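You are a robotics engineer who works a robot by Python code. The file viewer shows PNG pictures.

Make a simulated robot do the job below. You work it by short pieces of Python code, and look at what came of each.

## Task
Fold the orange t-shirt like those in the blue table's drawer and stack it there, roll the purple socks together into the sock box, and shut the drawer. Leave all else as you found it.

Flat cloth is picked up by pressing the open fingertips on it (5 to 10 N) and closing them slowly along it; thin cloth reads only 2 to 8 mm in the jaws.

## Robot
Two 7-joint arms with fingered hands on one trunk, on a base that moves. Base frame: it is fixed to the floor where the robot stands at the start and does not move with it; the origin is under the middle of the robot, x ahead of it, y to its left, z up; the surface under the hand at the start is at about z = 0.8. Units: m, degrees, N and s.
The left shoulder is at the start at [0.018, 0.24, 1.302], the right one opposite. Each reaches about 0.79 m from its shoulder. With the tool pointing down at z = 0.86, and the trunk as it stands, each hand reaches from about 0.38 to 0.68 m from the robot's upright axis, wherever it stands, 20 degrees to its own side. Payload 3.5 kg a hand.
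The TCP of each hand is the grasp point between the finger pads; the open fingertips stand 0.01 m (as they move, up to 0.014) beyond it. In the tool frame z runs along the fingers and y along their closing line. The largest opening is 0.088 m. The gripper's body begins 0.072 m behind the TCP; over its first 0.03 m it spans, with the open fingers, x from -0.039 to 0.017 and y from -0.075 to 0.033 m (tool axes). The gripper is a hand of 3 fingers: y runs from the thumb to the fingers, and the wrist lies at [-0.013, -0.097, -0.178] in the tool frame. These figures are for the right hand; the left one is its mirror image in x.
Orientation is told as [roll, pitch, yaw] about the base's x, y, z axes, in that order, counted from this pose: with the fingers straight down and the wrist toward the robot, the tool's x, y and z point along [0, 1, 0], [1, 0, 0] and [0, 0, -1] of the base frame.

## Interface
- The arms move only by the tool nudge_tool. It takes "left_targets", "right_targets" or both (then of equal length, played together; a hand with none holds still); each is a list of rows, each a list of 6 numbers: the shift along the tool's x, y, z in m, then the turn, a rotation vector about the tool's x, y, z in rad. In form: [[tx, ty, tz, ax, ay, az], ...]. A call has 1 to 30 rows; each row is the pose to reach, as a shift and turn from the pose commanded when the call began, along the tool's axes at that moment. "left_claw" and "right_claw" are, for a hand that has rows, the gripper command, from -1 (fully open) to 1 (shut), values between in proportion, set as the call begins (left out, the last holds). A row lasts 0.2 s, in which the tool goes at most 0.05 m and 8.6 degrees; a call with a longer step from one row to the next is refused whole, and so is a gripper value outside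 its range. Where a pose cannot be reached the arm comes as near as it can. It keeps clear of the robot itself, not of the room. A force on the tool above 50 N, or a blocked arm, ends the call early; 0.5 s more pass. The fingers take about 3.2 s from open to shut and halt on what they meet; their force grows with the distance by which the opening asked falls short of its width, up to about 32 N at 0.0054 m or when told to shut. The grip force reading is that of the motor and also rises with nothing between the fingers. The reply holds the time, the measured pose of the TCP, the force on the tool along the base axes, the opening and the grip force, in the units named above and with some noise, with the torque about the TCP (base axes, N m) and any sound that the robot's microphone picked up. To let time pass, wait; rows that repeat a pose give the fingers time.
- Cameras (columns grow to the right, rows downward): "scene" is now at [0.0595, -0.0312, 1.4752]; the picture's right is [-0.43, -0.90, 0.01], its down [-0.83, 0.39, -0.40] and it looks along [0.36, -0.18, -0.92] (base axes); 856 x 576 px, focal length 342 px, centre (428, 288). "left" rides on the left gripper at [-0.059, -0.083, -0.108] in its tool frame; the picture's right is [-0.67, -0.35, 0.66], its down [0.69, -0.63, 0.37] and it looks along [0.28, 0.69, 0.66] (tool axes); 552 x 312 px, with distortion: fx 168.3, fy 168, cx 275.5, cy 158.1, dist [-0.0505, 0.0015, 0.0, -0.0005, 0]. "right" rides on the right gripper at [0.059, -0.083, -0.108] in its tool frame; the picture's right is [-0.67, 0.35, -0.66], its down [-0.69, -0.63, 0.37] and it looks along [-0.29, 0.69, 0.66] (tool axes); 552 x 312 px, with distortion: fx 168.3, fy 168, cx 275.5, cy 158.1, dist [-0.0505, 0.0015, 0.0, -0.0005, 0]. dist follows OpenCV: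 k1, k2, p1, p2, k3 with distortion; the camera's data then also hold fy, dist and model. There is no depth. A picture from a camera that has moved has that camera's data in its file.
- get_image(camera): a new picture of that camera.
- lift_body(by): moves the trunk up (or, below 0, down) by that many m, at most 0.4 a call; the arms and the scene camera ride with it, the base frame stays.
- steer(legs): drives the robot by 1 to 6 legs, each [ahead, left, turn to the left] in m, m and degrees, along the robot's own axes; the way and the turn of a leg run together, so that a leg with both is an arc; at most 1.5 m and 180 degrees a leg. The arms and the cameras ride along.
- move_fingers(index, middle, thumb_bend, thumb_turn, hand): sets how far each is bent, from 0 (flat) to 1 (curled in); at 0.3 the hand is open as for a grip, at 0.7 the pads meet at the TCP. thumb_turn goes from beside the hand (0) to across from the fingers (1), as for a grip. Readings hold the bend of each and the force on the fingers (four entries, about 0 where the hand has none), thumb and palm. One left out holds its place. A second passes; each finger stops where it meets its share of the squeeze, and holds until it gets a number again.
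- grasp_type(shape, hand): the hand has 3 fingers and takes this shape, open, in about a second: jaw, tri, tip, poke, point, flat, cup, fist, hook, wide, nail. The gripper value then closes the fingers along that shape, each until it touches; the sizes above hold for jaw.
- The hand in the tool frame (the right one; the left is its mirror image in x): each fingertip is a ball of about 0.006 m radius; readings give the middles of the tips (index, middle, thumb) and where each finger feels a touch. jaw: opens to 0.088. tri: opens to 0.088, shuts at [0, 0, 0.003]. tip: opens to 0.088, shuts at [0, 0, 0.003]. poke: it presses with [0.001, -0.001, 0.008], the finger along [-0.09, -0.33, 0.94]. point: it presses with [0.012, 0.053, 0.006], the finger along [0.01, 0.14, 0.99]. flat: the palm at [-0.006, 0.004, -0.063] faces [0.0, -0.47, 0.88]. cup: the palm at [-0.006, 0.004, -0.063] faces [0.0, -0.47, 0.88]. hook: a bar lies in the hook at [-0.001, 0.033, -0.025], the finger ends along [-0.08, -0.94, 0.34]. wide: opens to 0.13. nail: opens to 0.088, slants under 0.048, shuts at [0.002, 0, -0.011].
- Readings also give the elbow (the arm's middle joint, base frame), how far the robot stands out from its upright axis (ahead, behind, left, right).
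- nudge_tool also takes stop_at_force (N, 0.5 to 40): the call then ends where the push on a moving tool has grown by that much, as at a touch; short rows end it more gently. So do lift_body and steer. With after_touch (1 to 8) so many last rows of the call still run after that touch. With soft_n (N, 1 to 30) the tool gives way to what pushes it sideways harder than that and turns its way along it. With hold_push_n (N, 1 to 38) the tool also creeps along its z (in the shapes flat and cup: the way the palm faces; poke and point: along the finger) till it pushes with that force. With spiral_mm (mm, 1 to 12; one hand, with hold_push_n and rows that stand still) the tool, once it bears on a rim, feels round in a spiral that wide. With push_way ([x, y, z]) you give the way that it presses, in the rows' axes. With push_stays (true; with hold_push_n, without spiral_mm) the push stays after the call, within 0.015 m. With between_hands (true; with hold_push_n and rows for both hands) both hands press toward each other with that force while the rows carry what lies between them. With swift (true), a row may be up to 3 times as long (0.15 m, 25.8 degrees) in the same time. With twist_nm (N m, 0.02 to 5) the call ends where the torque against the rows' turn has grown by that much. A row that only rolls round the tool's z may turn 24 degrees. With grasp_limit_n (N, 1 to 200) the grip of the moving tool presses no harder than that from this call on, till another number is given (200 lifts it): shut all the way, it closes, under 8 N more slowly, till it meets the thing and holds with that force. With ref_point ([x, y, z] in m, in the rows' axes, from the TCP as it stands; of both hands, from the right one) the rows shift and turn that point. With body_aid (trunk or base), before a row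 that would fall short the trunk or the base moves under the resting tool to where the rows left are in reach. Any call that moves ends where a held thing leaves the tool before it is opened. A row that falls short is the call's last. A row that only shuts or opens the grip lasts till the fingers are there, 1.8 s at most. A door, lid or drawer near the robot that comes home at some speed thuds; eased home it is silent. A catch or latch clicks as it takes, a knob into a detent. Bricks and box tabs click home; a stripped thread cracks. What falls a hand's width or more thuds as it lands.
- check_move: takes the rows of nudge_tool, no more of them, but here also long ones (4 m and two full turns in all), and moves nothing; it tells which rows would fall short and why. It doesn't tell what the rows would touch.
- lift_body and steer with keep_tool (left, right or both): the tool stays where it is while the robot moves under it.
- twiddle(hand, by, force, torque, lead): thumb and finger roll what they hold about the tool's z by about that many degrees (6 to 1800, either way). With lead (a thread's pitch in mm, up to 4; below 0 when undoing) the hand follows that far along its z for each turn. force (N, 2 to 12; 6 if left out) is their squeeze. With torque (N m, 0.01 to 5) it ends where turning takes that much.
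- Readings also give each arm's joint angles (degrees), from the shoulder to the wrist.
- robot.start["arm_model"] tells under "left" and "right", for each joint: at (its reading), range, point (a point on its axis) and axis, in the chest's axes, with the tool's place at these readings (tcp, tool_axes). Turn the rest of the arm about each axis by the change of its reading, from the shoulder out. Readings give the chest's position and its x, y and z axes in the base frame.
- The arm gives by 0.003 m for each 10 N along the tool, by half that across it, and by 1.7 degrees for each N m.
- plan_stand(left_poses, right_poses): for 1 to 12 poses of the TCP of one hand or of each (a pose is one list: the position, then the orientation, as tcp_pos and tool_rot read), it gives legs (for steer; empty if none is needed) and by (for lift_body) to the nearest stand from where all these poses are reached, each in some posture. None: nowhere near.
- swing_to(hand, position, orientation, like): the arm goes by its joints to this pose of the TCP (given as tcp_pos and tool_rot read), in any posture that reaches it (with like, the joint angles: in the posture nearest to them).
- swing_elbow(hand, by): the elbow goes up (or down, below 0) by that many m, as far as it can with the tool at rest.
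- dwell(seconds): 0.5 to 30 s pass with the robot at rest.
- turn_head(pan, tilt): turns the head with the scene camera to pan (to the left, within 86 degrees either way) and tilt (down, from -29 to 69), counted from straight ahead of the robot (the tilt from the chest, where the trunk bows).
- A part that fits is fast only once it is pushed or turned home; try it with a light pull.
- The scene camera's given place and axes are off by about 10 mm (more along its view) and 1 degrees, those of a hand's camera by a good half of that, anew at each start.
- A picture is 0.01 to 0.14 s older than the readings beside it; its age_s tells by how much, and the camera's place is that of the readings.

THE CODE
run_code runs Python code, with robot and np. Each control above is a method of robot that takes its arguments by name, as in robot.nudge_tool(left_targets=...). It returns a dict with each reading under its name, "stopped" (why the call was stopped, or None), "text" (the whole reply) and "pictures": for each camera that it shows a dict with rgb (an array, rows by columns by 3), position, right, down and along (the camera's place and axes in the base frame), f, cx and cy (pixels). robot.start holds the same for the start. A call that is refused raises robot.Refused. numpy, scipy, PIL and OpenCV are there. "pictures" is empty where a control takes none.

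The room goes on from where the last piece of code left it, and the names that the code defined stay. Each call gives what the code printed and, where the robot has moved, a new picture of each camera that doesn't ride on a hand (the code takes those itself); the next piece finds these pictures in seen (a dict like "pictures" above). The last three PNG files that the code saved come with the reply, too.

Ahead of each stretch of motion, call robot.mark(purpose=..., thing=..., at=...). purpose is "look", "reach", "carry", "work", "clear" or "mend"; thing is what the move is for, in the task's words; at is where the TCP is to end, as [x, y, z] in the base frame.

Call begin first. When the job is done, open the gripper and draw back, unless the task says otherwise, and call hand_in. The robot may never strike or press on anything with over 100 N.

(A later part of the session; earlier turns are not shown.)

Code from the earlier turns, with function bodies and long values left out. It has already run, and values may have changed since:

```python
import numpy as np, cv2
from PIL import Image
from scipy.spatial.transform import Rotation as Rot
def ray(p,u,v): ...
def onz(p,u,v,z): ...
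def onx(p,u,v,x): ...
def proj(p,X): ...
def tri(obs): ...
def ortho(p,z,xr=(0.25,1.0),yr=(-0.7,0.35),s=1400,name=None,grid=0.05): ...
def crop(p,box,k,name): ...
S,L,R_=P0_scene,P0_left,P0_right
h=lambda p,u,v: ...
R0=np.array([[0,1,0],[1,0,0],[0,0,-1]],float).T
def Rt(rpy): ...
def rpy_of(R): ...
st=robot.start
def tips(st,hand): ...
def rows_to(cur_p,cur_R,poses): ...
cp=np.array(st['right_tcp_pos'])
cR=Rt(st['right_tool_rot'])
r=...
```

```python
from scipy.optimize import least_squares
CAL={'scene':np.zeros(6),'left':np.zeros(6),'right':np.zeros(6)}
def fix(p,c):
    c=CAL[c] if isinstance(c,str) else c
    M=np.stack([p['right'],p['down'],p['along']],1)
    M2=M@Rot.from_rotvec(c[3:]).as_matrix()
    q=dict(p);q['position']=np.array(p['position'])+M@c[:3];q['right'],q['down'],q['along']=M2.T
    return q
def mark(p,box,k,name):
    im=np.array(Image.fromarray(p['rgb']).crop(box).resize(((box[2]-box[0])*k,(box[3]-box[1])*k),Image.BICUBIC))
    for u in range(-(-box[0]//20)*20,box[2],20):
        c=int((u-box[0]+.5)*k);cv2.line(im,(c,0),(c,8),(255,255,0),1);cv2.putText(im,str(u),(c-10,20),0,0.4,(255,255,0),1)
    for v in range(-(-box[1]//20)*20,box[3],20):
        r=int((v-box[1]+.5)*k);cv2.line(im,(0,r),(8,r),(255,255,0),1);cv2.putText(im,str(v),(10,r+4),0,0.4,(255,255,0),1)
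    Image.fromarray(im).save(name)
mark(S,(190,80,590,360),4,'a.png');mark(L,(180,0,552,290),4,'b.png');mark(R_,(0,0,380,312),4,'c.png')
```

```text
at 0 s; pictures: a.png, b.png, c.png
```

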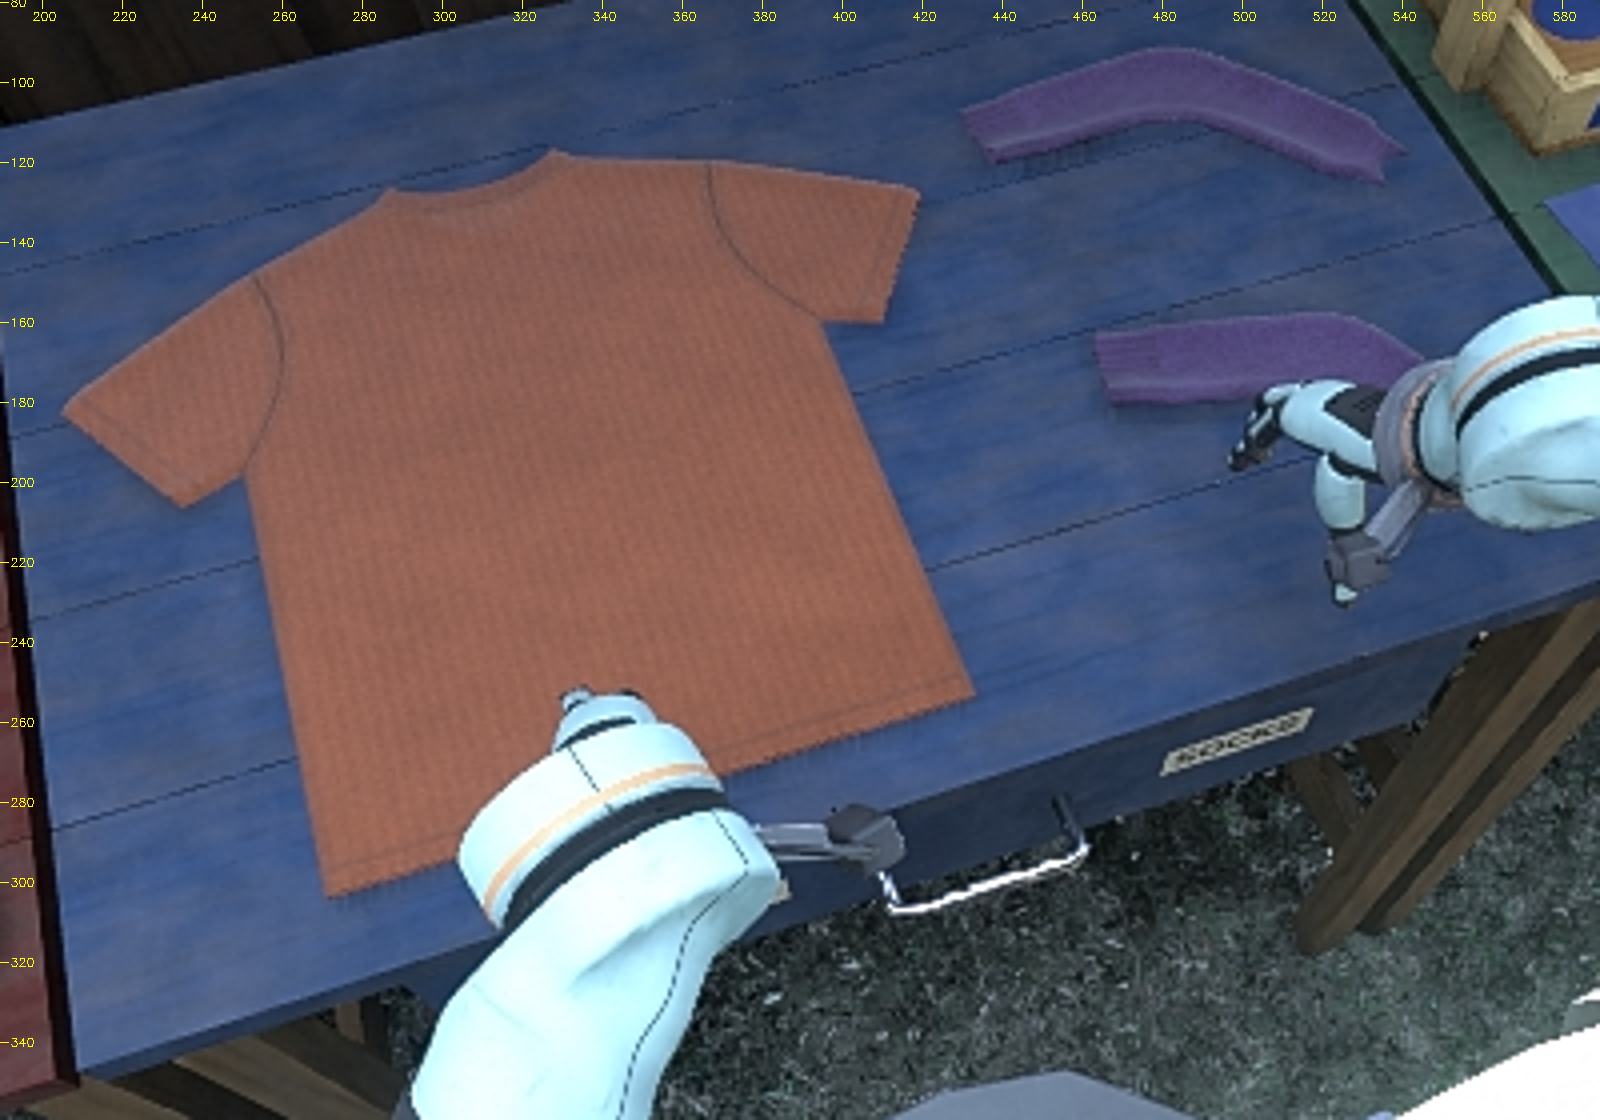

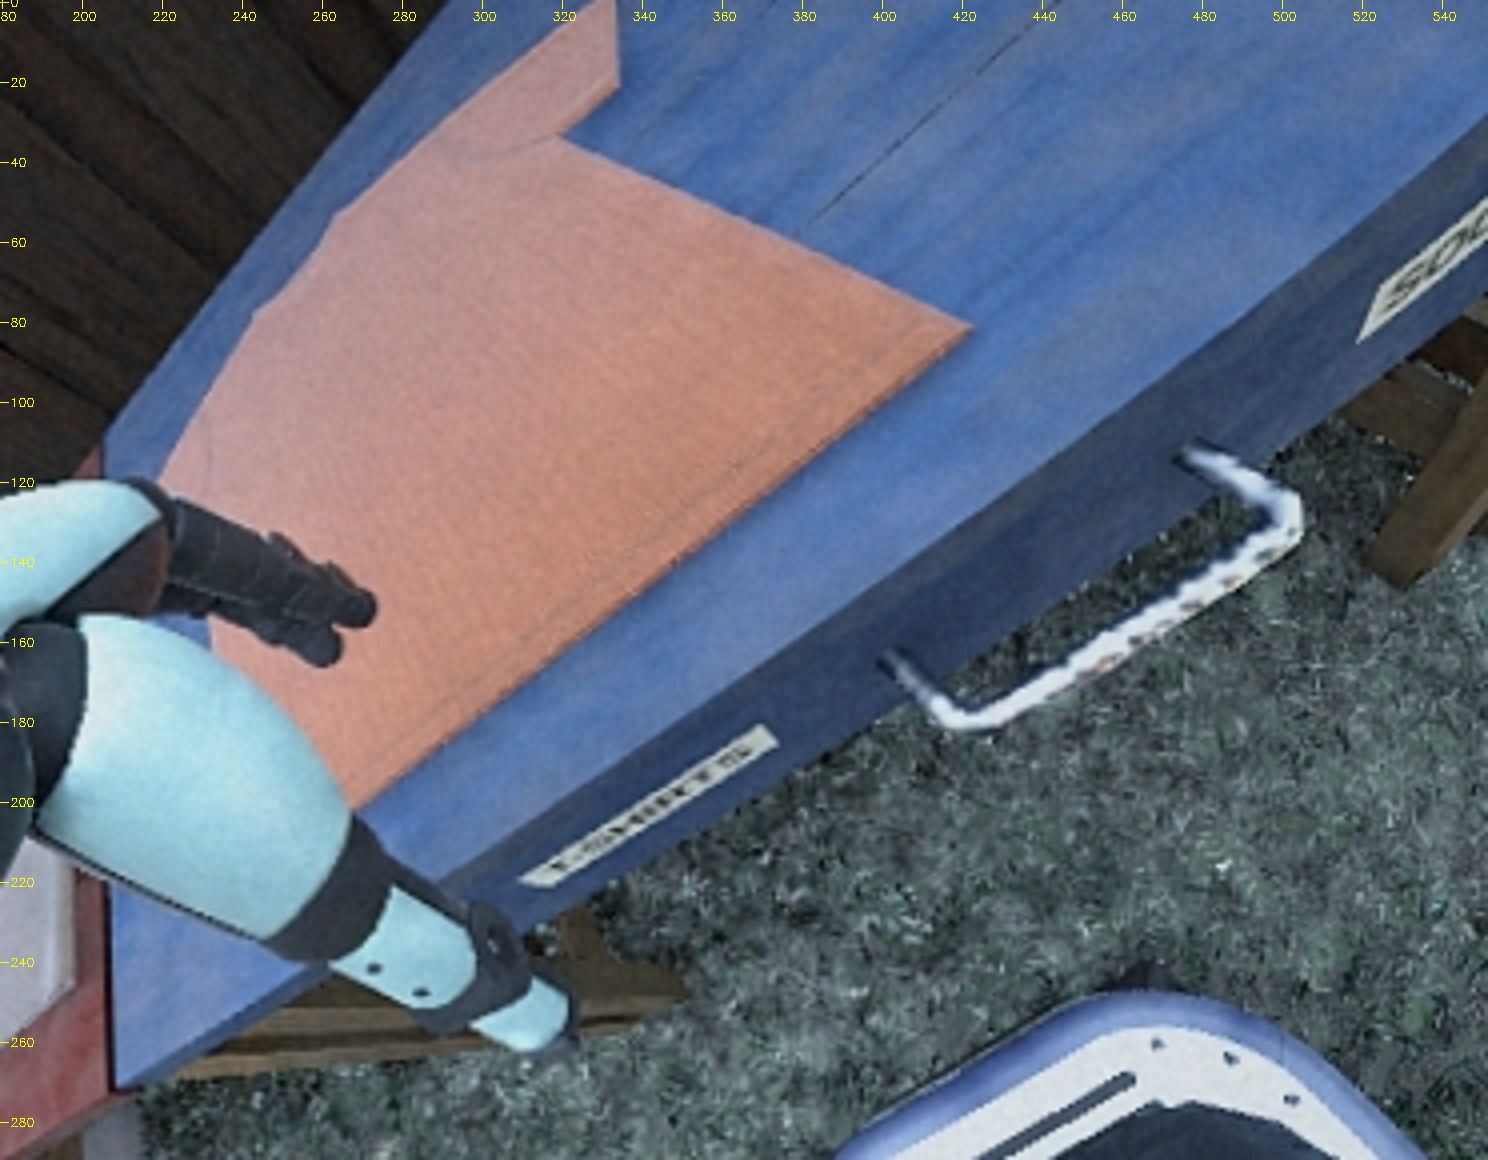

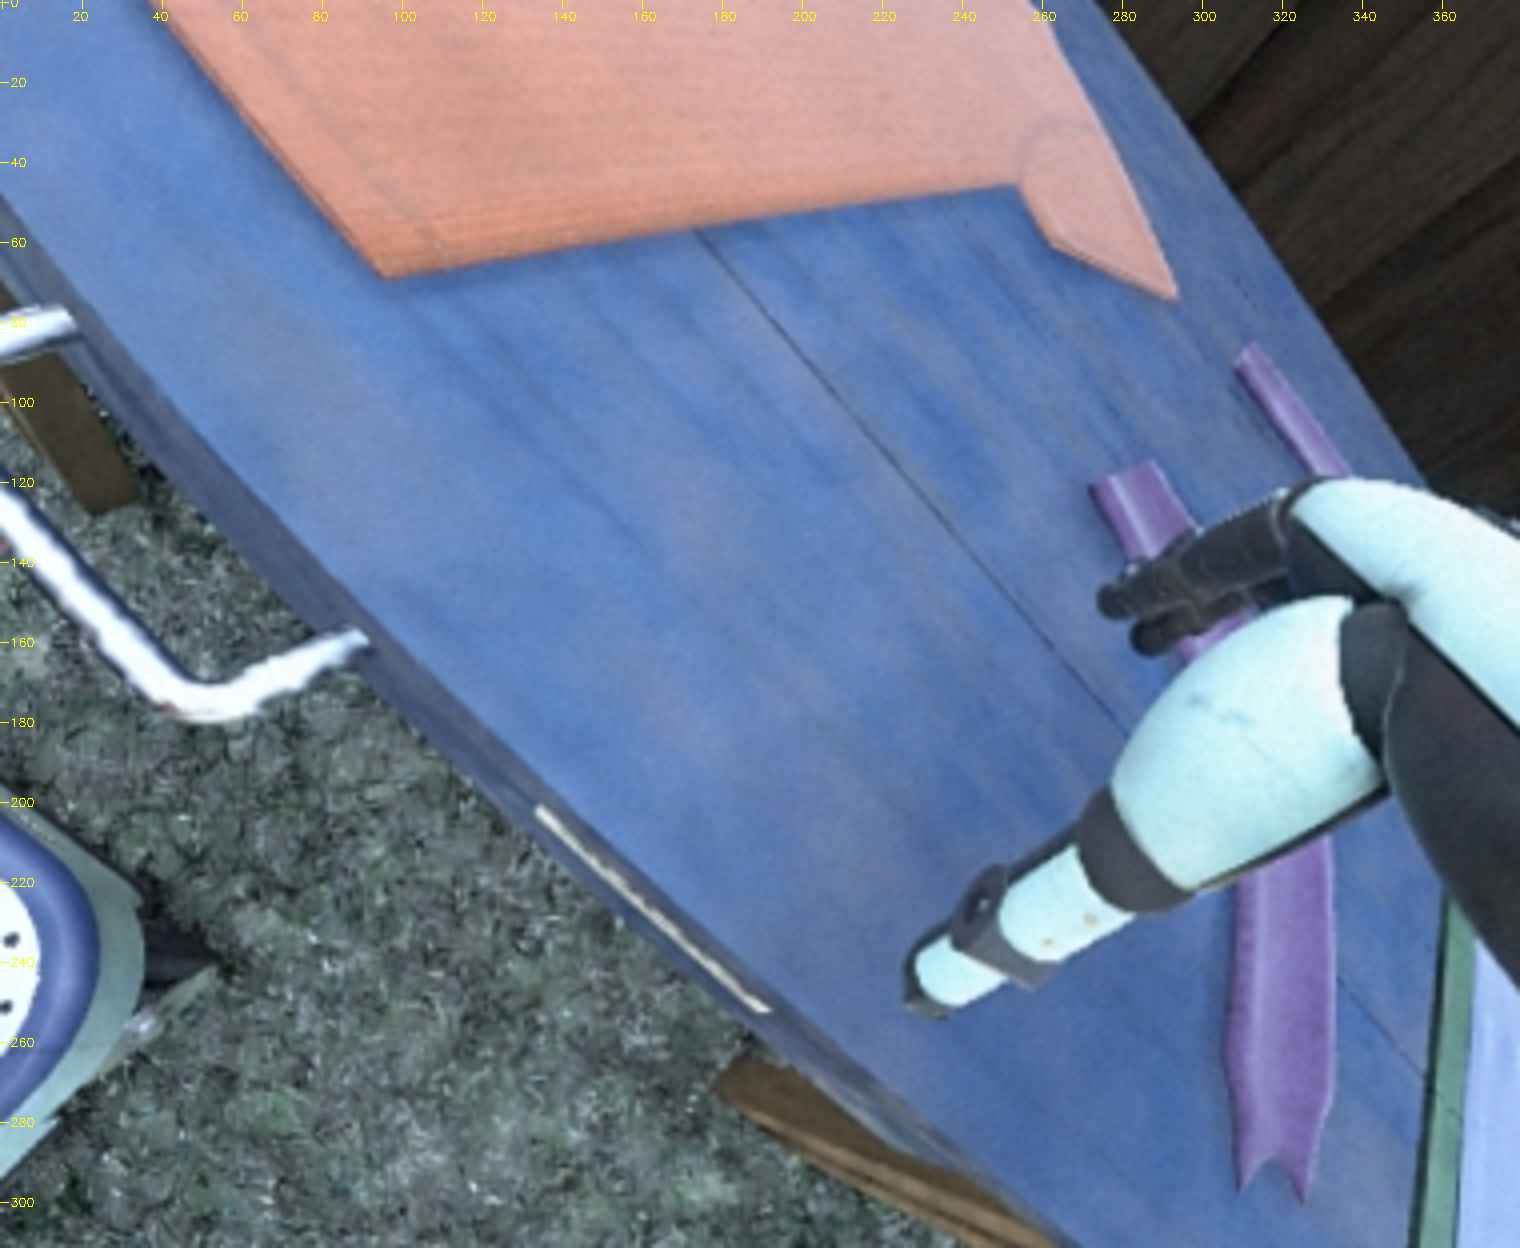

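```python
a=lambda u,v:('scene',S,190+u/4-.5,80+v/4-.5)
b=lambda u,v:('left',L,180+u/4-.5,v/4-.5)
c=lambda u,v:('right',R_,u/4-.5,v/4-.5)
# name: (kind, obs) kind 'c' on cloth plane,'t' table plane,'f' free
PTS={
'hemR':('c',[a(976,694),b(974,327),c(382,277)]),
'pitR':('c',[a(822,322),b(563,136),c(1020,186)]),
'slvR1':('c',[a(882,322),b(620,86),c(1052,246)]),
'slvR2':('c',[a(921,191),c(1180,300)]),
'colR':('c',[a(554,150),b(335,214)]),
'colL':('c',[a(390,188),b(256,314)]),
'tabFL':('t',[a(79,1075),b(115,1088)]),
'hR':('f',[a(1085,853),b(1296,520),c(195,712)]),
'hRr':('f',[a(1059,799),b(1188,452),c(362,640)]),
'hL':('f',[a(895,911),b(958,727)]),
'hLr':('f',[b(888,657),c(70,318)]),
'lab1':('f',[a(1160,776),b(1356,344),c(535,815)]),
'lab2':('f',[a(1173,750),b(1379,286)]),
'sockA':('f',[a(1095,335),c(1153,460)]),
'sockB':('f',[a(1112,404),c(1090,487)]),
'sockC':('f',[a(961,112),c(1253,343)]),
}
tr,tl=tips(st,'right'),tips(st,'left')
FIX=[(tr[0],a(1240,461),1.),(tr[2],a(1345,596),1.),(tr[0],c(1120,600),2.),(tr[1],c(1152,636),2.),(tr[2],c(938,985),4.),(tl[0],b(355,606),2.),(tl[1],b(320,645),2.),(tl[2],b(540,1020),5.)]
def BA(PTS,FIX,zt0=0.8,zs=0.005):
    names=list(PTS)
    X0=[tri([(o[1],o[2],o[3]) for o in PTS[n][1]])[0] for n in names]
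    def res(x):
        cal={'scene':x[0:6],'left':x[6:12],'right':x[12:18]};zt=x[18];X=x[19:].reshape(-1,3)
        r=list(x[0:6]/np.array([.007,.007,.012,.012,.012,.012]))+list(x[6:18]/np.array([.004,.004,.006,.007,.007,.007]*2))+[(zt-zt0)/zs]
        for n,Xi in zip(names,X):
            k,obs=PTS[n]
            for cn,p,u,v in obs: r+=list((proj(fix(p,cal[cn]),Xi)-[u,v])/(0.7 if k!='f' else 1.2))
            if k=='c': r.append((Xi[2]-zt-0.003)/0.001)
            if k=='t': r.append((Xi[2]-zt)/0.001)
        for Xi,(cn,p,u,v),s in FIX: r+=list((proj(fix(p,cal[cn]),Xi)-[u,v])/s)
        return np.array(r)
    s=least_squares(res,np.r_[np.zeros(18),zt0,np.ravel(X0)],loss='soft_l1')
    x=s.x
    return {'scene':x[0:6],'left':x[6:12],'right':x[12:18]},x[18],dict(zip(names,x[19:].reshape(-1,3))),s
cal,zt,XP,s=BA(PTS,FIX)
np.set_printoptions(precision=4,suppress=True,linewidth=160)
print(cal,zt,s.cost);[print(k,v) for k,v in XP.items()]
print(np.round(s.fun,1))
CAL.update(cal)
Sf=fix(S,'scene')
for n,o in dict(tFL=a(79,1075),tFR=a(1598,578),hemL=a(327,898),hemR=a(976,694),pitL=a(246,473),pitR=a(822,322),colL=a(390,188),colR=a(554,150),shL=a(254,276),shR=a(711,162),slvL2=a(62,411),slvL1=a(185,507),slvR1=a(882,322),slvR2=a(921,191)).items():
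    XP[n]=onz(Sf,o[2],o[3],zt+(0.003 if n[0]!='t' else 0));print(n,XP[n])
for p,q in (('tFL','tFR'),('hemL','hemR'),('pitL','pitR'),('shL','shR'),('hL','hR')):
    d=XP[p]-XP[q];print(p,np.degrees(np.arctan2(-d[0],d[1])),np.linalg.norm(d))
```

```text
{'scene': array([ 0.0043, -0.0066, -0.0007,  0.0057,  0.0007,  0.0059]), 'left': array([-0.0028, -0.0004,  0.0091,  0.0002, -0.0009,  0.0024]), 'right': array([ 0.0063,  0.0017,  0.0007,  0.0002,  0.0007, -0.0023])} 0.7987785486325748 7.171024383837054
hemR [ 0.4022 -0.2207  0.8019]
pitR [ 0.6948 -0.2541  0.8016]
slvR1 [ 0.6786 -0.2897  0.8017]
slvR2 [ 0.7724 -0.3597  0.802 ]
colR [ 0.9187 -0.1474  0.8019]
colL [ 0.9317 -0.0349  0.8017]
tabFL [0.4053 0.2824 0.7987]
hR [ 0.3192 -0.2529  0.7159]
hRr [ 0.3577 -0.2593  0.7136]
hL [ 0.3343 -0.1345  0.717 ]
hLr [ 0.3711 -0.1391  0.7146]
lab1 [ 0.3506 -0.3283  0.6993]
lab2 [ 0.3536 -0.3349  0.7215]
sockA [ 0.6038 -0.4043  0.8065]
sockB [ 0.5501 -0.3876  0.8055]
sockC [ 0.827  -0.4181  0.8046]
[ 0.6 -0.9 -0.1  0.5  0.1  0.5 -0.7 -0.1  1.5  0.  -0.1  0.3  1.6  0.4  0.1  0.   0.1 -0.3 -0.2  0.3  0.4 -0.2  0.   0.1 -0.   0.1  0.5 -0.2 -0.3 -0.3 -0.4
 -0.1 -0.2  0.6 -0.6  0.2  0.4 -0.2 -0.4 -0.1 -0.7  0.3  0.3  0.5  0.2 -0.5  0.   1.  -0.1  0.1 -0.2  0.3  0.  -0.6 -0.1 -0.1 -0.7  0.1  0.6 -0.1 -0.6 -0.
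 -0.1 -0.2 -0.1  0.2  0.6 -0.  -0.   0.2  0.  -0.2 -0.   0.   0.  -0.  -0.2 -0.2 -0.2  0.2  0.3 -0.2  0.1  0.2  0.  -0.2  0.   0.2 -0.1 -0.1 -0.1  0.2  0.2
  0.  -0.2  0.3  0.2  0.  -0.   0.   0.   0.   0.1  0.5  0.2 -0.5  0.   0.4  0.   0.1  0.6 -0.5 -0.1  0.3  0.  -0.2 -0.5 -0.4]
tFL [0.4042 0.2824 0.7988]
tFR [ 0.3147 -0.5896  0.7988]
hemL [0.4418 0.1437 0.8018]
hemR [ 0.4032 -0.2205  0.8018]
pitL [0.7361 0.1129 0.8018]
pitR [ 0.6945 -0.2531  0.8018]
colL [ 0.9321 -0.0355  0.8018]
colR [ 0.9185 -0.1484  0.8018]
shL [0.8929 0.0681 0.8018]
shR [ 0.8606 -0.2422  0.8018]
slvL2 [0.8333 0.2043 0.8018]
slvL1 [0.7269 0.1523 0.8018]
slvR1 [ 0.6777 -0.2881  0.8018]
slvR2 [ 0.7728 -0.3613  0.8018]
tFL -5.859450167282397 0.8765866904809319
hemL -6.037700220951055 0.3663097705303755
pitL -6.48043059264195 0.3682877348398973
shL -5.946320988897795 0.31201431406364943
hL -7.2436514783210475 0.11933512595390541
at 0 s; pictures: none, as the robot has not moved
```

```python
TH=-5.9; ZT=0.799
RT=Rot.from_euler('z',TH,degrees=True).as_matrix(); OT=np.array([0,0.0035,0])
def B(p): return np.asarray(p,float)@RT.T+OT      # table frame -> base
def T(p): return (np.asarray(p,float)-OT)@RT
def RB(rpy): return RT@Rt(rpy)                    # orientation told in table frame
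def orthoT(p,z,ur=(0.3,1.05),vr=(-0.65,0.35),s=1400,name=None,grid=0.05):
    q=dict(p);q['position']=T(p['position'])
    for k in ('right','down','along'): q[k]=np.array(p[k])@RT
    return ortho(q,z,ur,vr,s,name,grid)
for k,v in XP.items(): print(k,T(v))
AM=robot.start['arm_model']
def fk(hand,q,full=False):
    m=AM[hand];R=np.eye(3);t=np.zeros(3);pts=[];axs=[]
    for i in range(7):
        p=R@np.array(m['point'][i])+t;ax=R@np.array(m['axis'][i]);ax/=np.linalg.norm(ax)
        pts.append(p);axs.append(ax)
        Ri=Rot.from_rotvec(ax*np.radians(q[i]-m['at'][i])).as_matrix()
        R=Ri@R;t=Ri@(t-p)+p
    tcp=R@np.array(m['tcp'])+t;Rr=R@np.array(m['tool_axes']).T
    return (tcp,Rr,np.array(pts),np.array(axs)) if full else (tcp,Rr)
def ik(hand,p,R,q0,it=60):
    q=np.array(q0,float);rg=np.array(AM[hand]['range']);lo=rg[:,0]+3;hi=rg[:,1]-3
    for _ in range(it):
        t,Rr,pts,axs=fk(hand,q,True)
        e=np.r_[p-t,0.25*Rot.from_matrix(R@Rr.T).as_rotvec()]
        if np.linalg.norm(e)<3e-4:break
        J=np.vstack([np.cross(axs,t-pts).T,0.25*axs.T])
        for _2 in range(2):
            dq=J.T@np.linalg.solve(J@J.T+4e-4*np.eye(6),e)
            blk=((q<=lo)&(dq<0))|((q>=hi)&(dq>0));J[:,blk]=0
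        dq*=min(1,0.3/np.abs(dq).max());q=np.clip(q+np.degrees(dq),lo,hi)
    return q,np.linalg.norm(e[:3]),np.degrees(np.linalg.norm(e[3:])*4)
ST=dict(robot.start)
def chest(st=None):
    st=st or ST
    return np.array(st['chest position']),np.array(st['chest axes']).T
def up(r,show=True):
    global ST
    ST={**ST,**{k:v for k,v in r.items() if k!='pictures'}}
    if show:
        print('t',r.get('time_s'),'stopped:',r['stopped'])
        for hd in ('left','right'):
            p,R=pose(hd);print(' ',hd,'T',T(p).round(4),rpy_of(RT.T@R).round(1),'F',ST[hd+'_force'],'w',ST[hd+'_grip_width'],'gf',ST[hd+'_grip_force'],'q',ST[hd+'_joint angles'],'elb',T(ST[hd+'_elbow']).round(2))
        for ln in r['text'].split('\n'):
            if not ln.startswith(('left_','right_','time_s','trunk travel','robot x','stands out','chest ','head pan')): print('  *',ln)
    return r
def pose(hd): return np.array(ST[hd+'_tcp_pos']),Rt(ST[hd+'_tool_rot'])
def body(): 
    for k in ('trunk travel left (down, up)','robot x, y, heading','stands out','chest position','chest axes','head pan, tilt'): print(k,ST[k])
cp,cR=chest()
for hd in ('left','right'):
    t,Rr,pts,axs=fk(hd,ST[hd+'_joint angles'],True);print(cp+cR@t,np.linalg.norm(pts[3]-pts[1]),np.linalg.norm(pts[5]-pts[3]))
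from scipy.interpolate import PchipInterpolator
def dense(p0,R0_,wps,N=400):
    P=[p0]+[np.asarray(w[0],float) for w in wps];Rs=[R0_]+[w[1] for w in wps]
    # unwrap orientation as chained rotation vectors
    d=[max(np.linalg.norm(P[i+1]-P[i])/0.05,Rot.from_matrix(Rs[i].T@Rs[i+1]).magnitude()/np.radians(8.6),1e-3) for i in range(len(wps))]
    return P,Rs,np.array(d)
from scipy.spatial.transform import RotationSpline,Slerp
def plan(hw,speed=0.8,ease=True):
    """hw: {hand:[(pos,R),...]} base frame, equal waypoint counts; gives {hand:[(pos,R)...]} rows"""
    D={hd:dense(*pose(hd),w) for hd,w in hw.items()}
    d=np.max([D[hd][2] for hd in D],0);s=np.r_[0,np.cumsum(d)]
    ss=np.linspace(0,s[-1],600);cur={}
    for hd,(P,Rs,_) in D.items():
        cur[hd]=(PchipInterpolator(s,np.array(P)),Slerp(s,Rot.from_matrix(np.array(Rs))))
    cost=np.zeros(599)
    for hd,(f,g) in cur.items():
        pp=f(ss);rr=g(ss)
        cost=np.maximum(cost,np.maximum(np.linalg.norm(np.diff(pp,axis=0),axis=1)/0.05,(rr[:-1].inv()*rr[1:]).magnitude()/np.radians(8.6)))
    cc=np.r_[0,np.cumsum(cost+1e-9)];Lc=cc[-1]
    n=max(1,int(np.ceil(Lc/speed+(1.0 if ease and Lc>speed else 0))))
    w=np.ones(n)
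    if ease and n>2: w[0]=w[-1]=0.5
    tt=np.interp(np.cumsum(w)/w.sum()*Lc,cc,ss);tt=np.clip(tt,0,s[-1])
    return {hd:list(zip(f(tt),g(tt).as_matrix())) for hd,(f,g) in cur.items()}
def sim(rows,ch=None,q0=None,verbose=True):
    cp,cR=ch or chest();out={}
    for hd,rr in rows.items():
        q=np.array((q0 or {}).get(hd,ST[hd+'_joint angles']));worst=(0,0,0)
        for i,(p,R) in enumerate(rr):
            q,e,ea=ik(hd,cR.T@(p-cp),cR.T@R,q)
            if e+ea*0.004>worst[0]+worst[1]*0.004: worst=(e,ea,i)
        out[hd]=q
        if verbose: print(hd,'worst',np.round(worst,3),'q',q.round(0),'elbow',T(cp+cR@fk(hd,q,True)[2][3]).round(2))
    return out
def mkargs(rows,i=0,j=None,base=None):
    return {hd+'_targets':rows_to(*((base or {}).get(hd) or pose(hd)),rr[i:j]) for hd,rr in rows.items()}
def chk(rows):
    n=len(next(iter(rows.values())))
    k=int(np.ceil(n/30));sub={hd:rr[::-1][::k][::-1] for hd,rr in rows.items()}
    t=robot.check_move(**mkargs(sub))['text'];t='\n'.join(l for l in t.split('\n') if 'fingertips' not in l);print('check',n,'rows:',t);return 'every row is in reach' in t
def run(rows,claw=None,show=True,**kw):
    n=len(next(iter(rows.values())));k=int(np.ceil(n/30));m=int(np.ceil(n/k));base=None
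    for i in range(0,n,m):
        A=mkargs(rows,i,i+m,base)
        if claw and i==0:
            for hd,v in claw.items(): A[hd+'_claw']=v
        r=up(robot.nudge_tool(**A,**kw),show and i+m>=n)
        if r['stopped']:
            if i+m<n: up(r)
            break
        base={hd:rr[min(i+m,n)-1] for hd,rr in rows.items()}
    return r
def W(p,rpy): return (B(p),RB(rpy))
def claw_for(w): return float(np.clip(1-2*w/0.088,-1,1))
def mk(purpose,thing,pT): robot.mark(purpose=purpose,thing=thing,at=[round(float(x),3) for x in B(pT)])
def pic(c): return fix(robot.get_image(camera=c)['pictures'][c],c)
for u in (0.55,0.65,0.72):
  for pitch in (-50,-70):
    print(u,pitch,robot.plan_stand(right_poses=[[x,-0.165,0.716,0,pitch,0] for x in (u,u-0.15,u-0.3)])['text'].replace('\n',' '))
```

```text
hemR [ 0.4241 -0.1814  0.8018]
pitR [ 0.7172 -0.1838  0.8018]
slvR1 [ 0.7041 -0.2204  0.8018]
slvR2 [ 0.8062 -0.2834  0.8018]
colR [ 0.9292 -0.0566  0.8018]
colL [0.9312 0.057  0.8018]
tabFL [0.3744 0.319  0.7987]
hR [ 0.3439 -0.2222  0.7159]
hRr [ 0.3829 -0.2246  0.7136]
hL [ 0.3467 -0.103   0.717 ]
hLr [ 0.3838 -0.1037  0.7146]
lab1 [ 0.3828 -0.294   0.6993]
lab2 [ 0.3865 -0.3003  0.7215]
sockA [ 0.6425 -0.3436  0.8065]
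sockB [ 0.5874 -0.3324  0.8055]
sockC [ 0.8659 -0.3344  0.8046]
tFL [0.3734 0.319  0.7988]
tFR [ 0.374  -0.5576  0.7988]
hemL [0.425  0.1849 0.8018]
pitL [0.7209 0.1845 0.8018]
shL [0.8815 0.1561 0.8018]
shR [ 0.8813 -0.1559  0.8018]
slvL2 [0.8083 0.2853 0.8018]
slvL1 [0.7077 0.2227 0.8018]
[ 0.3401 -0.0292  0.9231] 0.30251494143077723 0.2872285837255563
[ 0.387  -0.403   0.8723] 0.30251449571774724 0.2872922905062887
0.55 -50 legs: [] by: -0.3
0.55 -70 legs: [[-0.075, 0.0, 0.0]] by: -0.3
0.65 -50 legs: [[0.0, 0.0, 15.0]] by: -0.2
0.65 -70 legs: [] by: -0.3
0.72 -50 legs: [] by: -0.3
0.72 -70 legs: [[0.075, 0.0, 0.0]] by: -0.3
at 0 s; pictures: scene
```

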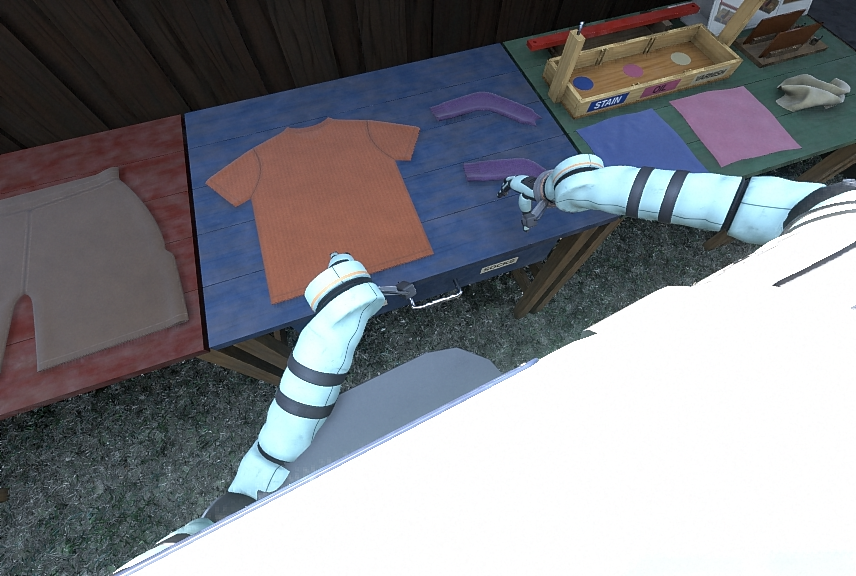

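```python
mk('reach','drawer handle',[0.35,-0.163,0.716])
up(robot.steer(legs=[[-0.34,0.018,-5.9]]));body()
r=up(robot.lift_body(by=-0.28,keep_tool='left'));body()
```

```text
t 2.4 stopped: None
  left T [ 0.0041 -0.0332  0.9213] [0.2 0.2 0.2] F [-0.5, -0.8, 1.0] w 0.0876 gf 0.2 q [7.9, -4.9, -47.1, 106.8, 8.8, -108.3, 79.0] elb [-0.27  0.19  1.01]
  right T [ 0.0518 -0.4068  0.8694] [0.1 0.3 0.2] F [-0.4, 0.2, 2.1] w 0.0878 gf 0.0 q [5.3, 69.7, -37.2, 103.0, 41.2, -41.5, 59.3] elb [-0.28 -0.52  1.18]
trunk travel left (down, up) [-0.376, 0.079]
robot x, y, heading [-0.3393, 0.0365, -5.6]
stands out [0.45, 0.24, 0.3, 0.59]
chest position [-0.3587, 0.0346, 1.3017]
chest axes [[0.9948, -0.0997, -0.0208], [0.0998, 0.995, 0.002], [0.0205, -0.0041, 0.9998]]
head pan, tilt [-25.6, 65.5]
t 3.5 stopped: None
  left T [ 0.0024 -0.0329  0.9224] [0.1 0.1 0.2] F [0.7, 0.3, 1.0] w 0.0876 gf 0.0 q [7.9, -6.6, -46.2, 109.4, 9.5, -112.0, 78.1] elb [-0.27  0.18  0.99]
  right T [ 0.0502 -0.4063  0.8539] [0.  0.2 0.2] F [1.1, -0.6, 1.4] w 0.0878 gf 0.1 q [5.2, 70.0, -36.9, 103.5, 40.8, -41.5, 59.8] elb [-0.28 -0.52  1.17]
  * left hand out of reach, approached as far as the arm can: row 1
trunk travel left (down, up) [-0.359, 0.095]
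robot x, y, heading [-0.3392, 0.0365, -5.6]
stands out [0.45, 0.24, 0.3, 0.59]
chest position [-0.3591, 0.0351, 1.2846]
chest axes [[0.9947, -0.0995, -0.0263], [0.0996, 0.995, 0.0016], [0.026, -0.0043, 0.9997]]
head pan, tilt [-25.6, 65.5]
at 3 s; pictures: scene
```

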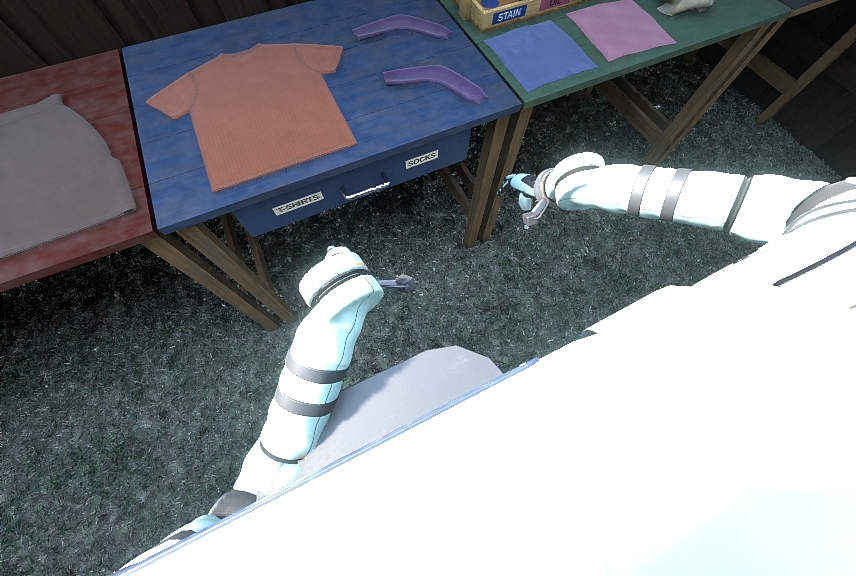

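```python
S1=pic('scene');L1=pic('left');R1=pic('right')
rows=plan({'left':[W([0.10,0.28,1.13],[0,-25,-10])],'right':[W([0.20,-0.163,1.00],[0,-65,0])]})
sim(rows);chk(rows)
mark(S1,(200,100,520,260),4,'a.png')
for n in ('hR','hL','hemL','hemR','tabFL'): print(n,(proj(S1,XP[n])-[200,100]+.5)*4)
```

```text
left worst [0.    0.011 8.   ] q [ 12.  31.  10. 136.  62. -97.  41.] elbow [-0.24  0.39  1.04]
right worst [0.    0.045 9.   ] q [  5.   8. -19.  95. -93. -25. 111.] elbow [-0.27 -0.27  0.99]
check 11 rows: every row is in reach
hR [753.0044 336.7116]
hL [586.7481 393.405 ]
hemL [ 53.4338 373.9848]
hemR [632.     177.8787]
tabFL [-165.1113  524.6761]
at 3 s; pictures: scene, a.png
```

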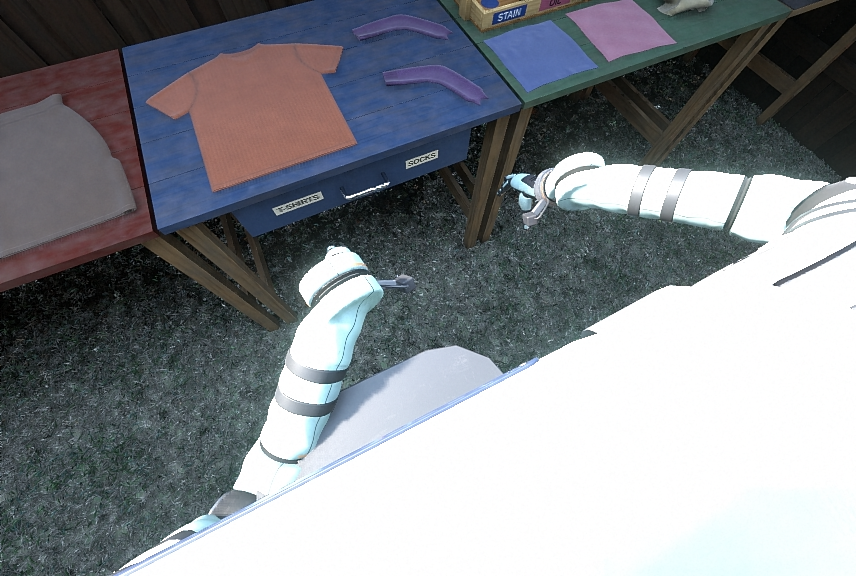

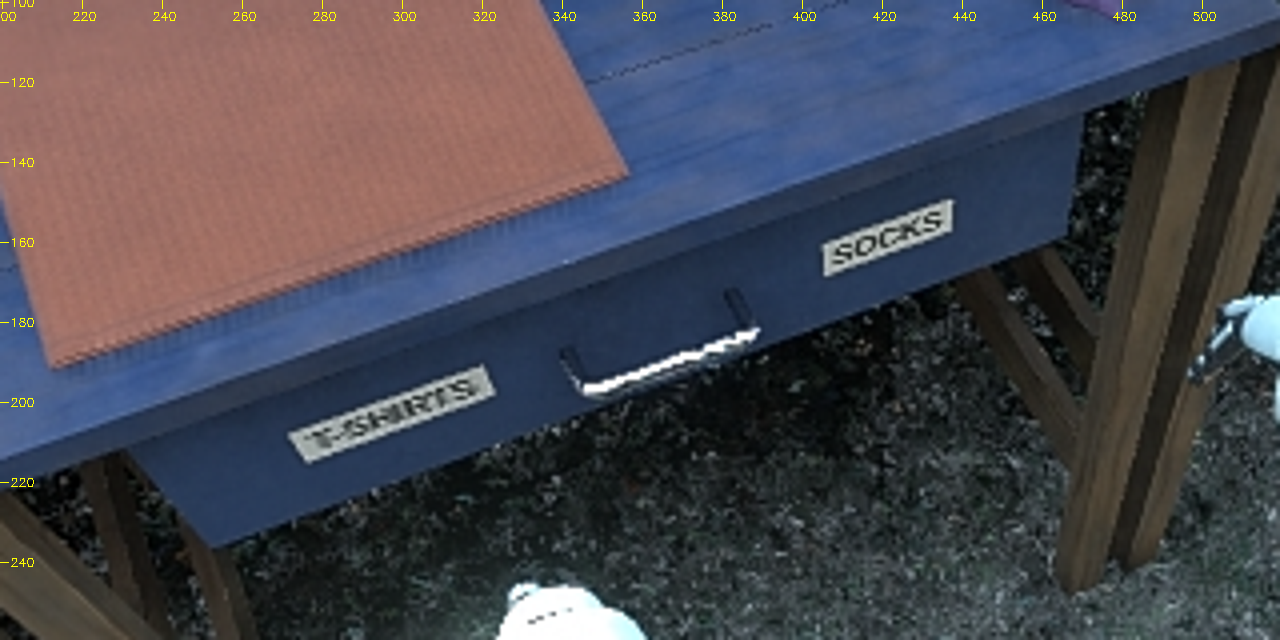

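```python
mk('reach','drawer handle',[0.35,-0.163,0.716])
run(rows,claw={'right':claw_for(0.055)})
up(robot.lift_body(by=-0.26));body()
up(robot.turn_head(pan=-5,tilt=42),False)
S2=pic('scene');R2=pic('right');L2=pic('left')
mark(R2,(0,0,552,312),3,'a.png')
for n in ('hR','hL','hRr','hLr'): print(n,(proj(R2,XP[n])+.5)*3,proj(S2,XP[n]))
```

```text
t 6.8 stopped: None
  left T [0.099  0.2806 1.1303] [ -0.2 -25.1  -9.9] F [2.0, -1.6, 0.4] w 0.0876 gf 0.1 q [9.4, 47.7, 3.5, 136.2, 60.3, -84.8, 51.1] elb [-0.25  0.46  1.09]
  right T [ 0.199  -0.1622  1.0009] [ -0.3 -64.9   0.2] F [0.9, 0.8, 1.4] w 0.0546 gf 0.1 q [6.8, 12.9, -23.7, 96.0, -84.2, -31.6, 110.1] elb [-0.26 -0.3   0.99]
  * left joints allow a turn about the tool's z of: [290.0, -100.0]
  * right joints allow a turn about the tool's z of: [40.0, -160.0]
t 10.6 stopped: None
  left T [0.1169 0.2809 0.7893] [ -1.9 -15.3  -9.6] F [0.4, -1.0, 1.2] w 0.0876 gf 0.0 q [4.1, 76.4, 5.0, 144.2, 53.8, -66.8, 71.3] elb [-0.22  0.53  0.92]
  right T [ 0.1979 -0.1621  0.7429] [  0.  -65.1  -0.1] F [0.3, 3.3, 1.9] w 0.0546 gf 0.0 q [5.4, 7.1, -16.5, 117.7, -83.1, -22.6, 92.5] elb [-0.27 -0.27  0.7 ]
  * the left hand was carried 0.018 m aside
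trunk travel left (down, up) [-0.099, 0.355]
robot x, y, heading [-0.3392, 0.0365, -5.6]
stands out [0.56, 0.24, 0.61, 0.33]
chest position [-0.2675, 0.029, 1.0078]
chest axes [[0.9402, -0.0944, -0.3273], [0.0996, 0.995, -0.0009], [0.3257, -0.0318, 0.9449]]
head pan, tilt [-25.6, 65.5]
hR [741.3906 642.5497] [515.2729 196.6604]
hL [572.1281 499.0316] [449.845  197.9622]
hRr [723.5269 633.5219] [511.8497 182.0983]
hLr [570.6268 504.3685] [447.8016 183.9426]
at 12 s; pictures: scene, a.png
```

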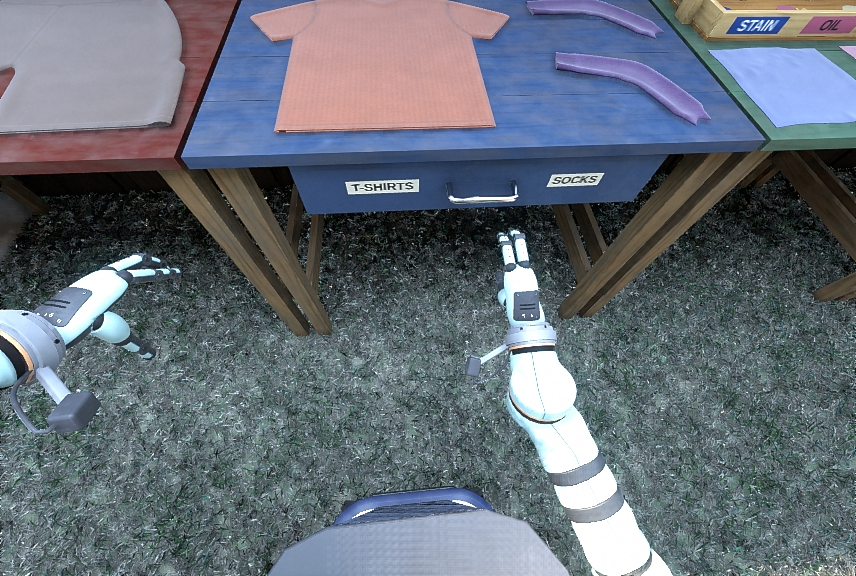

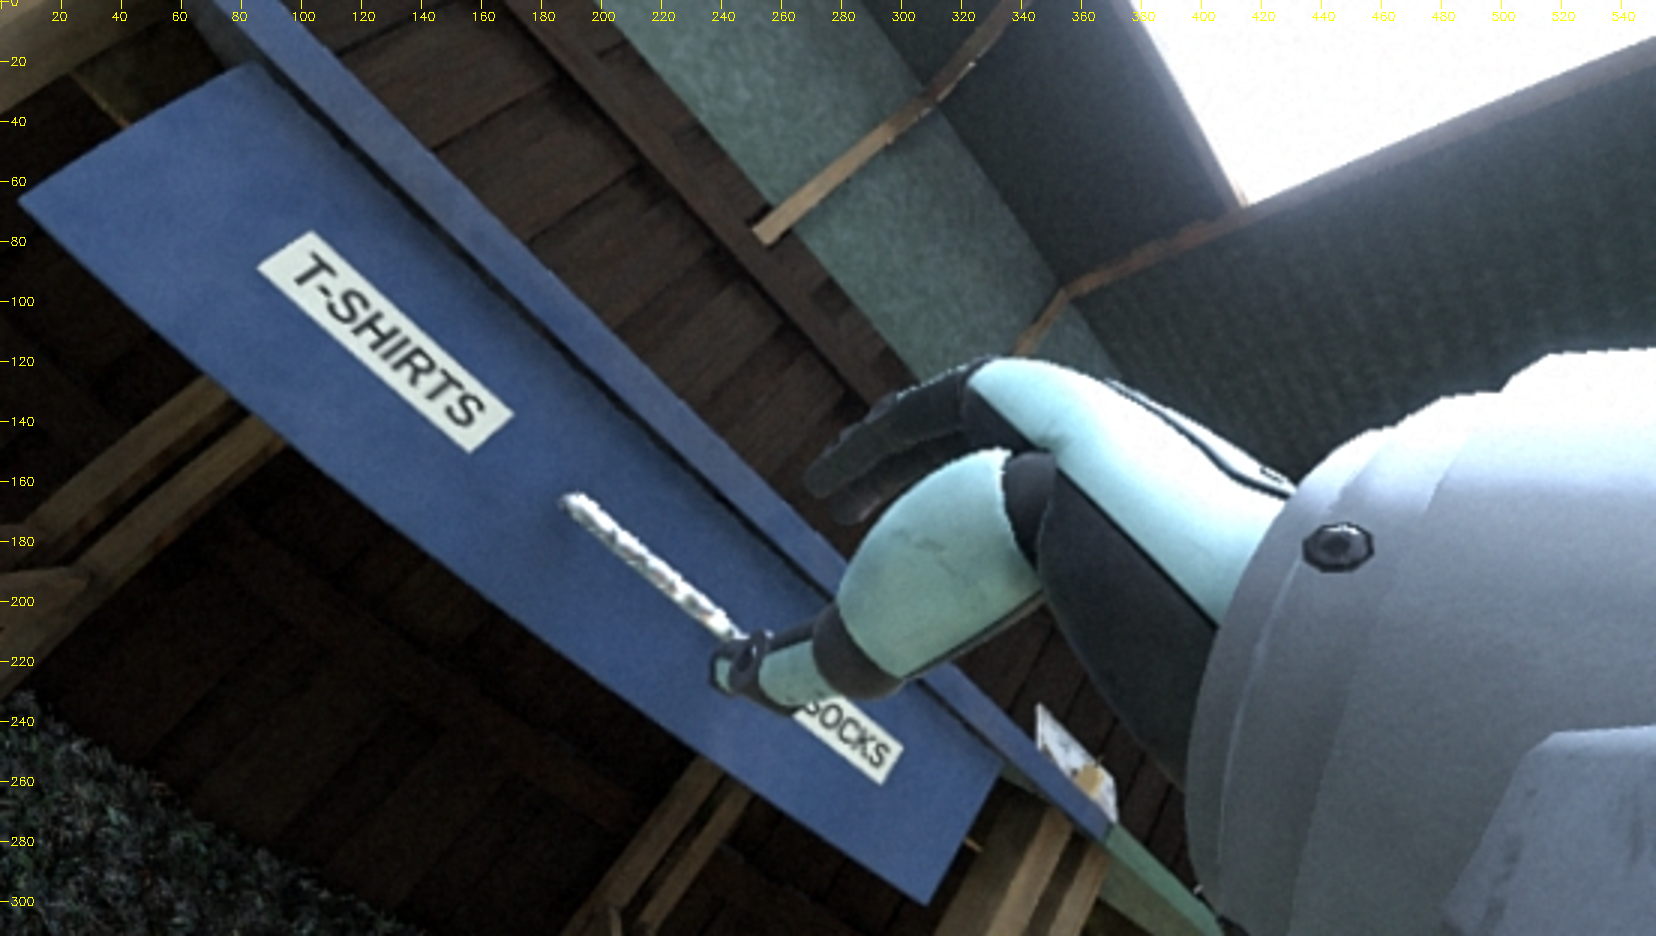

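```python
HP=[0,-66,0]
rows=plan({'right':[W([0.30,-0.163,0.730],HP),W([0.3515,-0.163,0.7135],HP)]},speed=0.6)
pull=[W([0.3515-0.03*i,-0.163,0.7135],HP) for i in range(1,12)]
sim({'right':rows['right']+pull});ok=chk({'right':rows['right']+pull})
if ok:
    run(rows)
    R3=pic('right');mark(R3,(100,50,400,312),4,'a.png')
    up(robot.nudge_tool(right_targets=[[0]*6],right_claw=1))
    print(ST['right_finger forces'],ST['right_fingertips'])
    R4=pic('right');mark(R4,(100,50,400,312),4,'b.png')
```

```text
right worst [0.    0.035 1.   ] q [ -21.   23.  -35.  127. -112.  -49.  132.] elbow [-0.4  -0.34  0.77]
check 18 rows: right hand would fall short: row 18 (row 18: the arm would meet the robot's body; short by 0.014 m and 0.0 degrees; another posture of the arm reaches the last pose; with body_aid the robot looks for a place from which the rows are in reach)
at 12 s; pictures: scene
```

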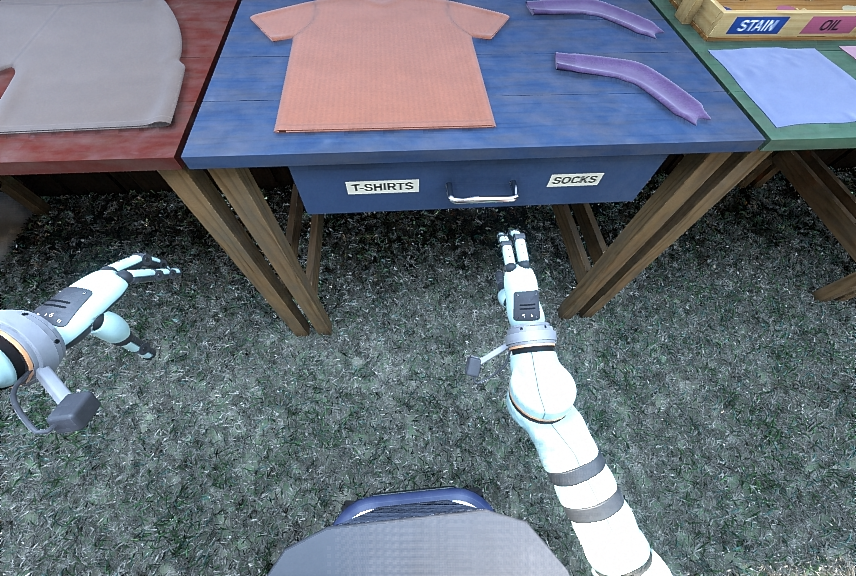

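```python
run(rows)
R3=pic('right');mark(R3,(100,50,400,312),4,'a.png')
up(robot.nudge_tool(right_targets=[[0]*6],right_claw=1))
print(ST['right_finger forces'],ST['right_fingertips'])
R4=pic('right');mark(R4,(100,50,400,312),4,'b.png')
```

```text
t 13.7 stopped: None
  left T [0.1178 0.2809 0.7878] [ -1.9 -15.2  -9.6] F [-0.2, 0.1, 1.8] w 0.0876 gf 0.1 q [4.0, 76.3, 5.0, 144.3, 53.6, -66.7, 71.3] elb [-0.22  0.53  0.92]
  right T [ 0.3521 -0.1638  0.7139] [ -0.5 -66.2   0.3] F [0.0, 0.8, 3.1] w 0.0546 gf 0.1 q [33.7, 14.3, -17.0, 83.3, -90.9, -31.1, 120.0] elb [-0.12 -0.29  0.72]
  * right joints allow a turn about the tool's z of: [60.0, -150.0]
t 16.2 stopped: None
  left T [0.1185 0.2809 0.7872] [ -1.9 -15.2  -9.6] F [0.1, -0.2, 2.0] w 0.0876 gf 0.1 q [4.0, 76.3, 5.0, 144.3, 53.6, -66.7, 71.3] elb [-0.22  0.53  0.92]
  right T [ 0.3532 -0.1631  0.7117] [ -0.3 -66.1   0.1] F [3.7, 0.7, 3.4] w 0.0 gf 32.3 q [33.8, 14.2, -17.1, 83.0, -91.0, -31.2, 120.2] elb [-0.12 -0.29  0.72]
  * right joints allow a turn about the tool's z of: [60.0, -150.0]
[10.1, 3.9, 0.1, 0.1, 23.6, 0.0] [[0.0047, 0.0004, 0.003], [-0.0104, -0.0017, 0.0016], [-0.0003, -0.0063, 0.0008]]
at 16 s; pictures: scene, a.png, b.png
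```

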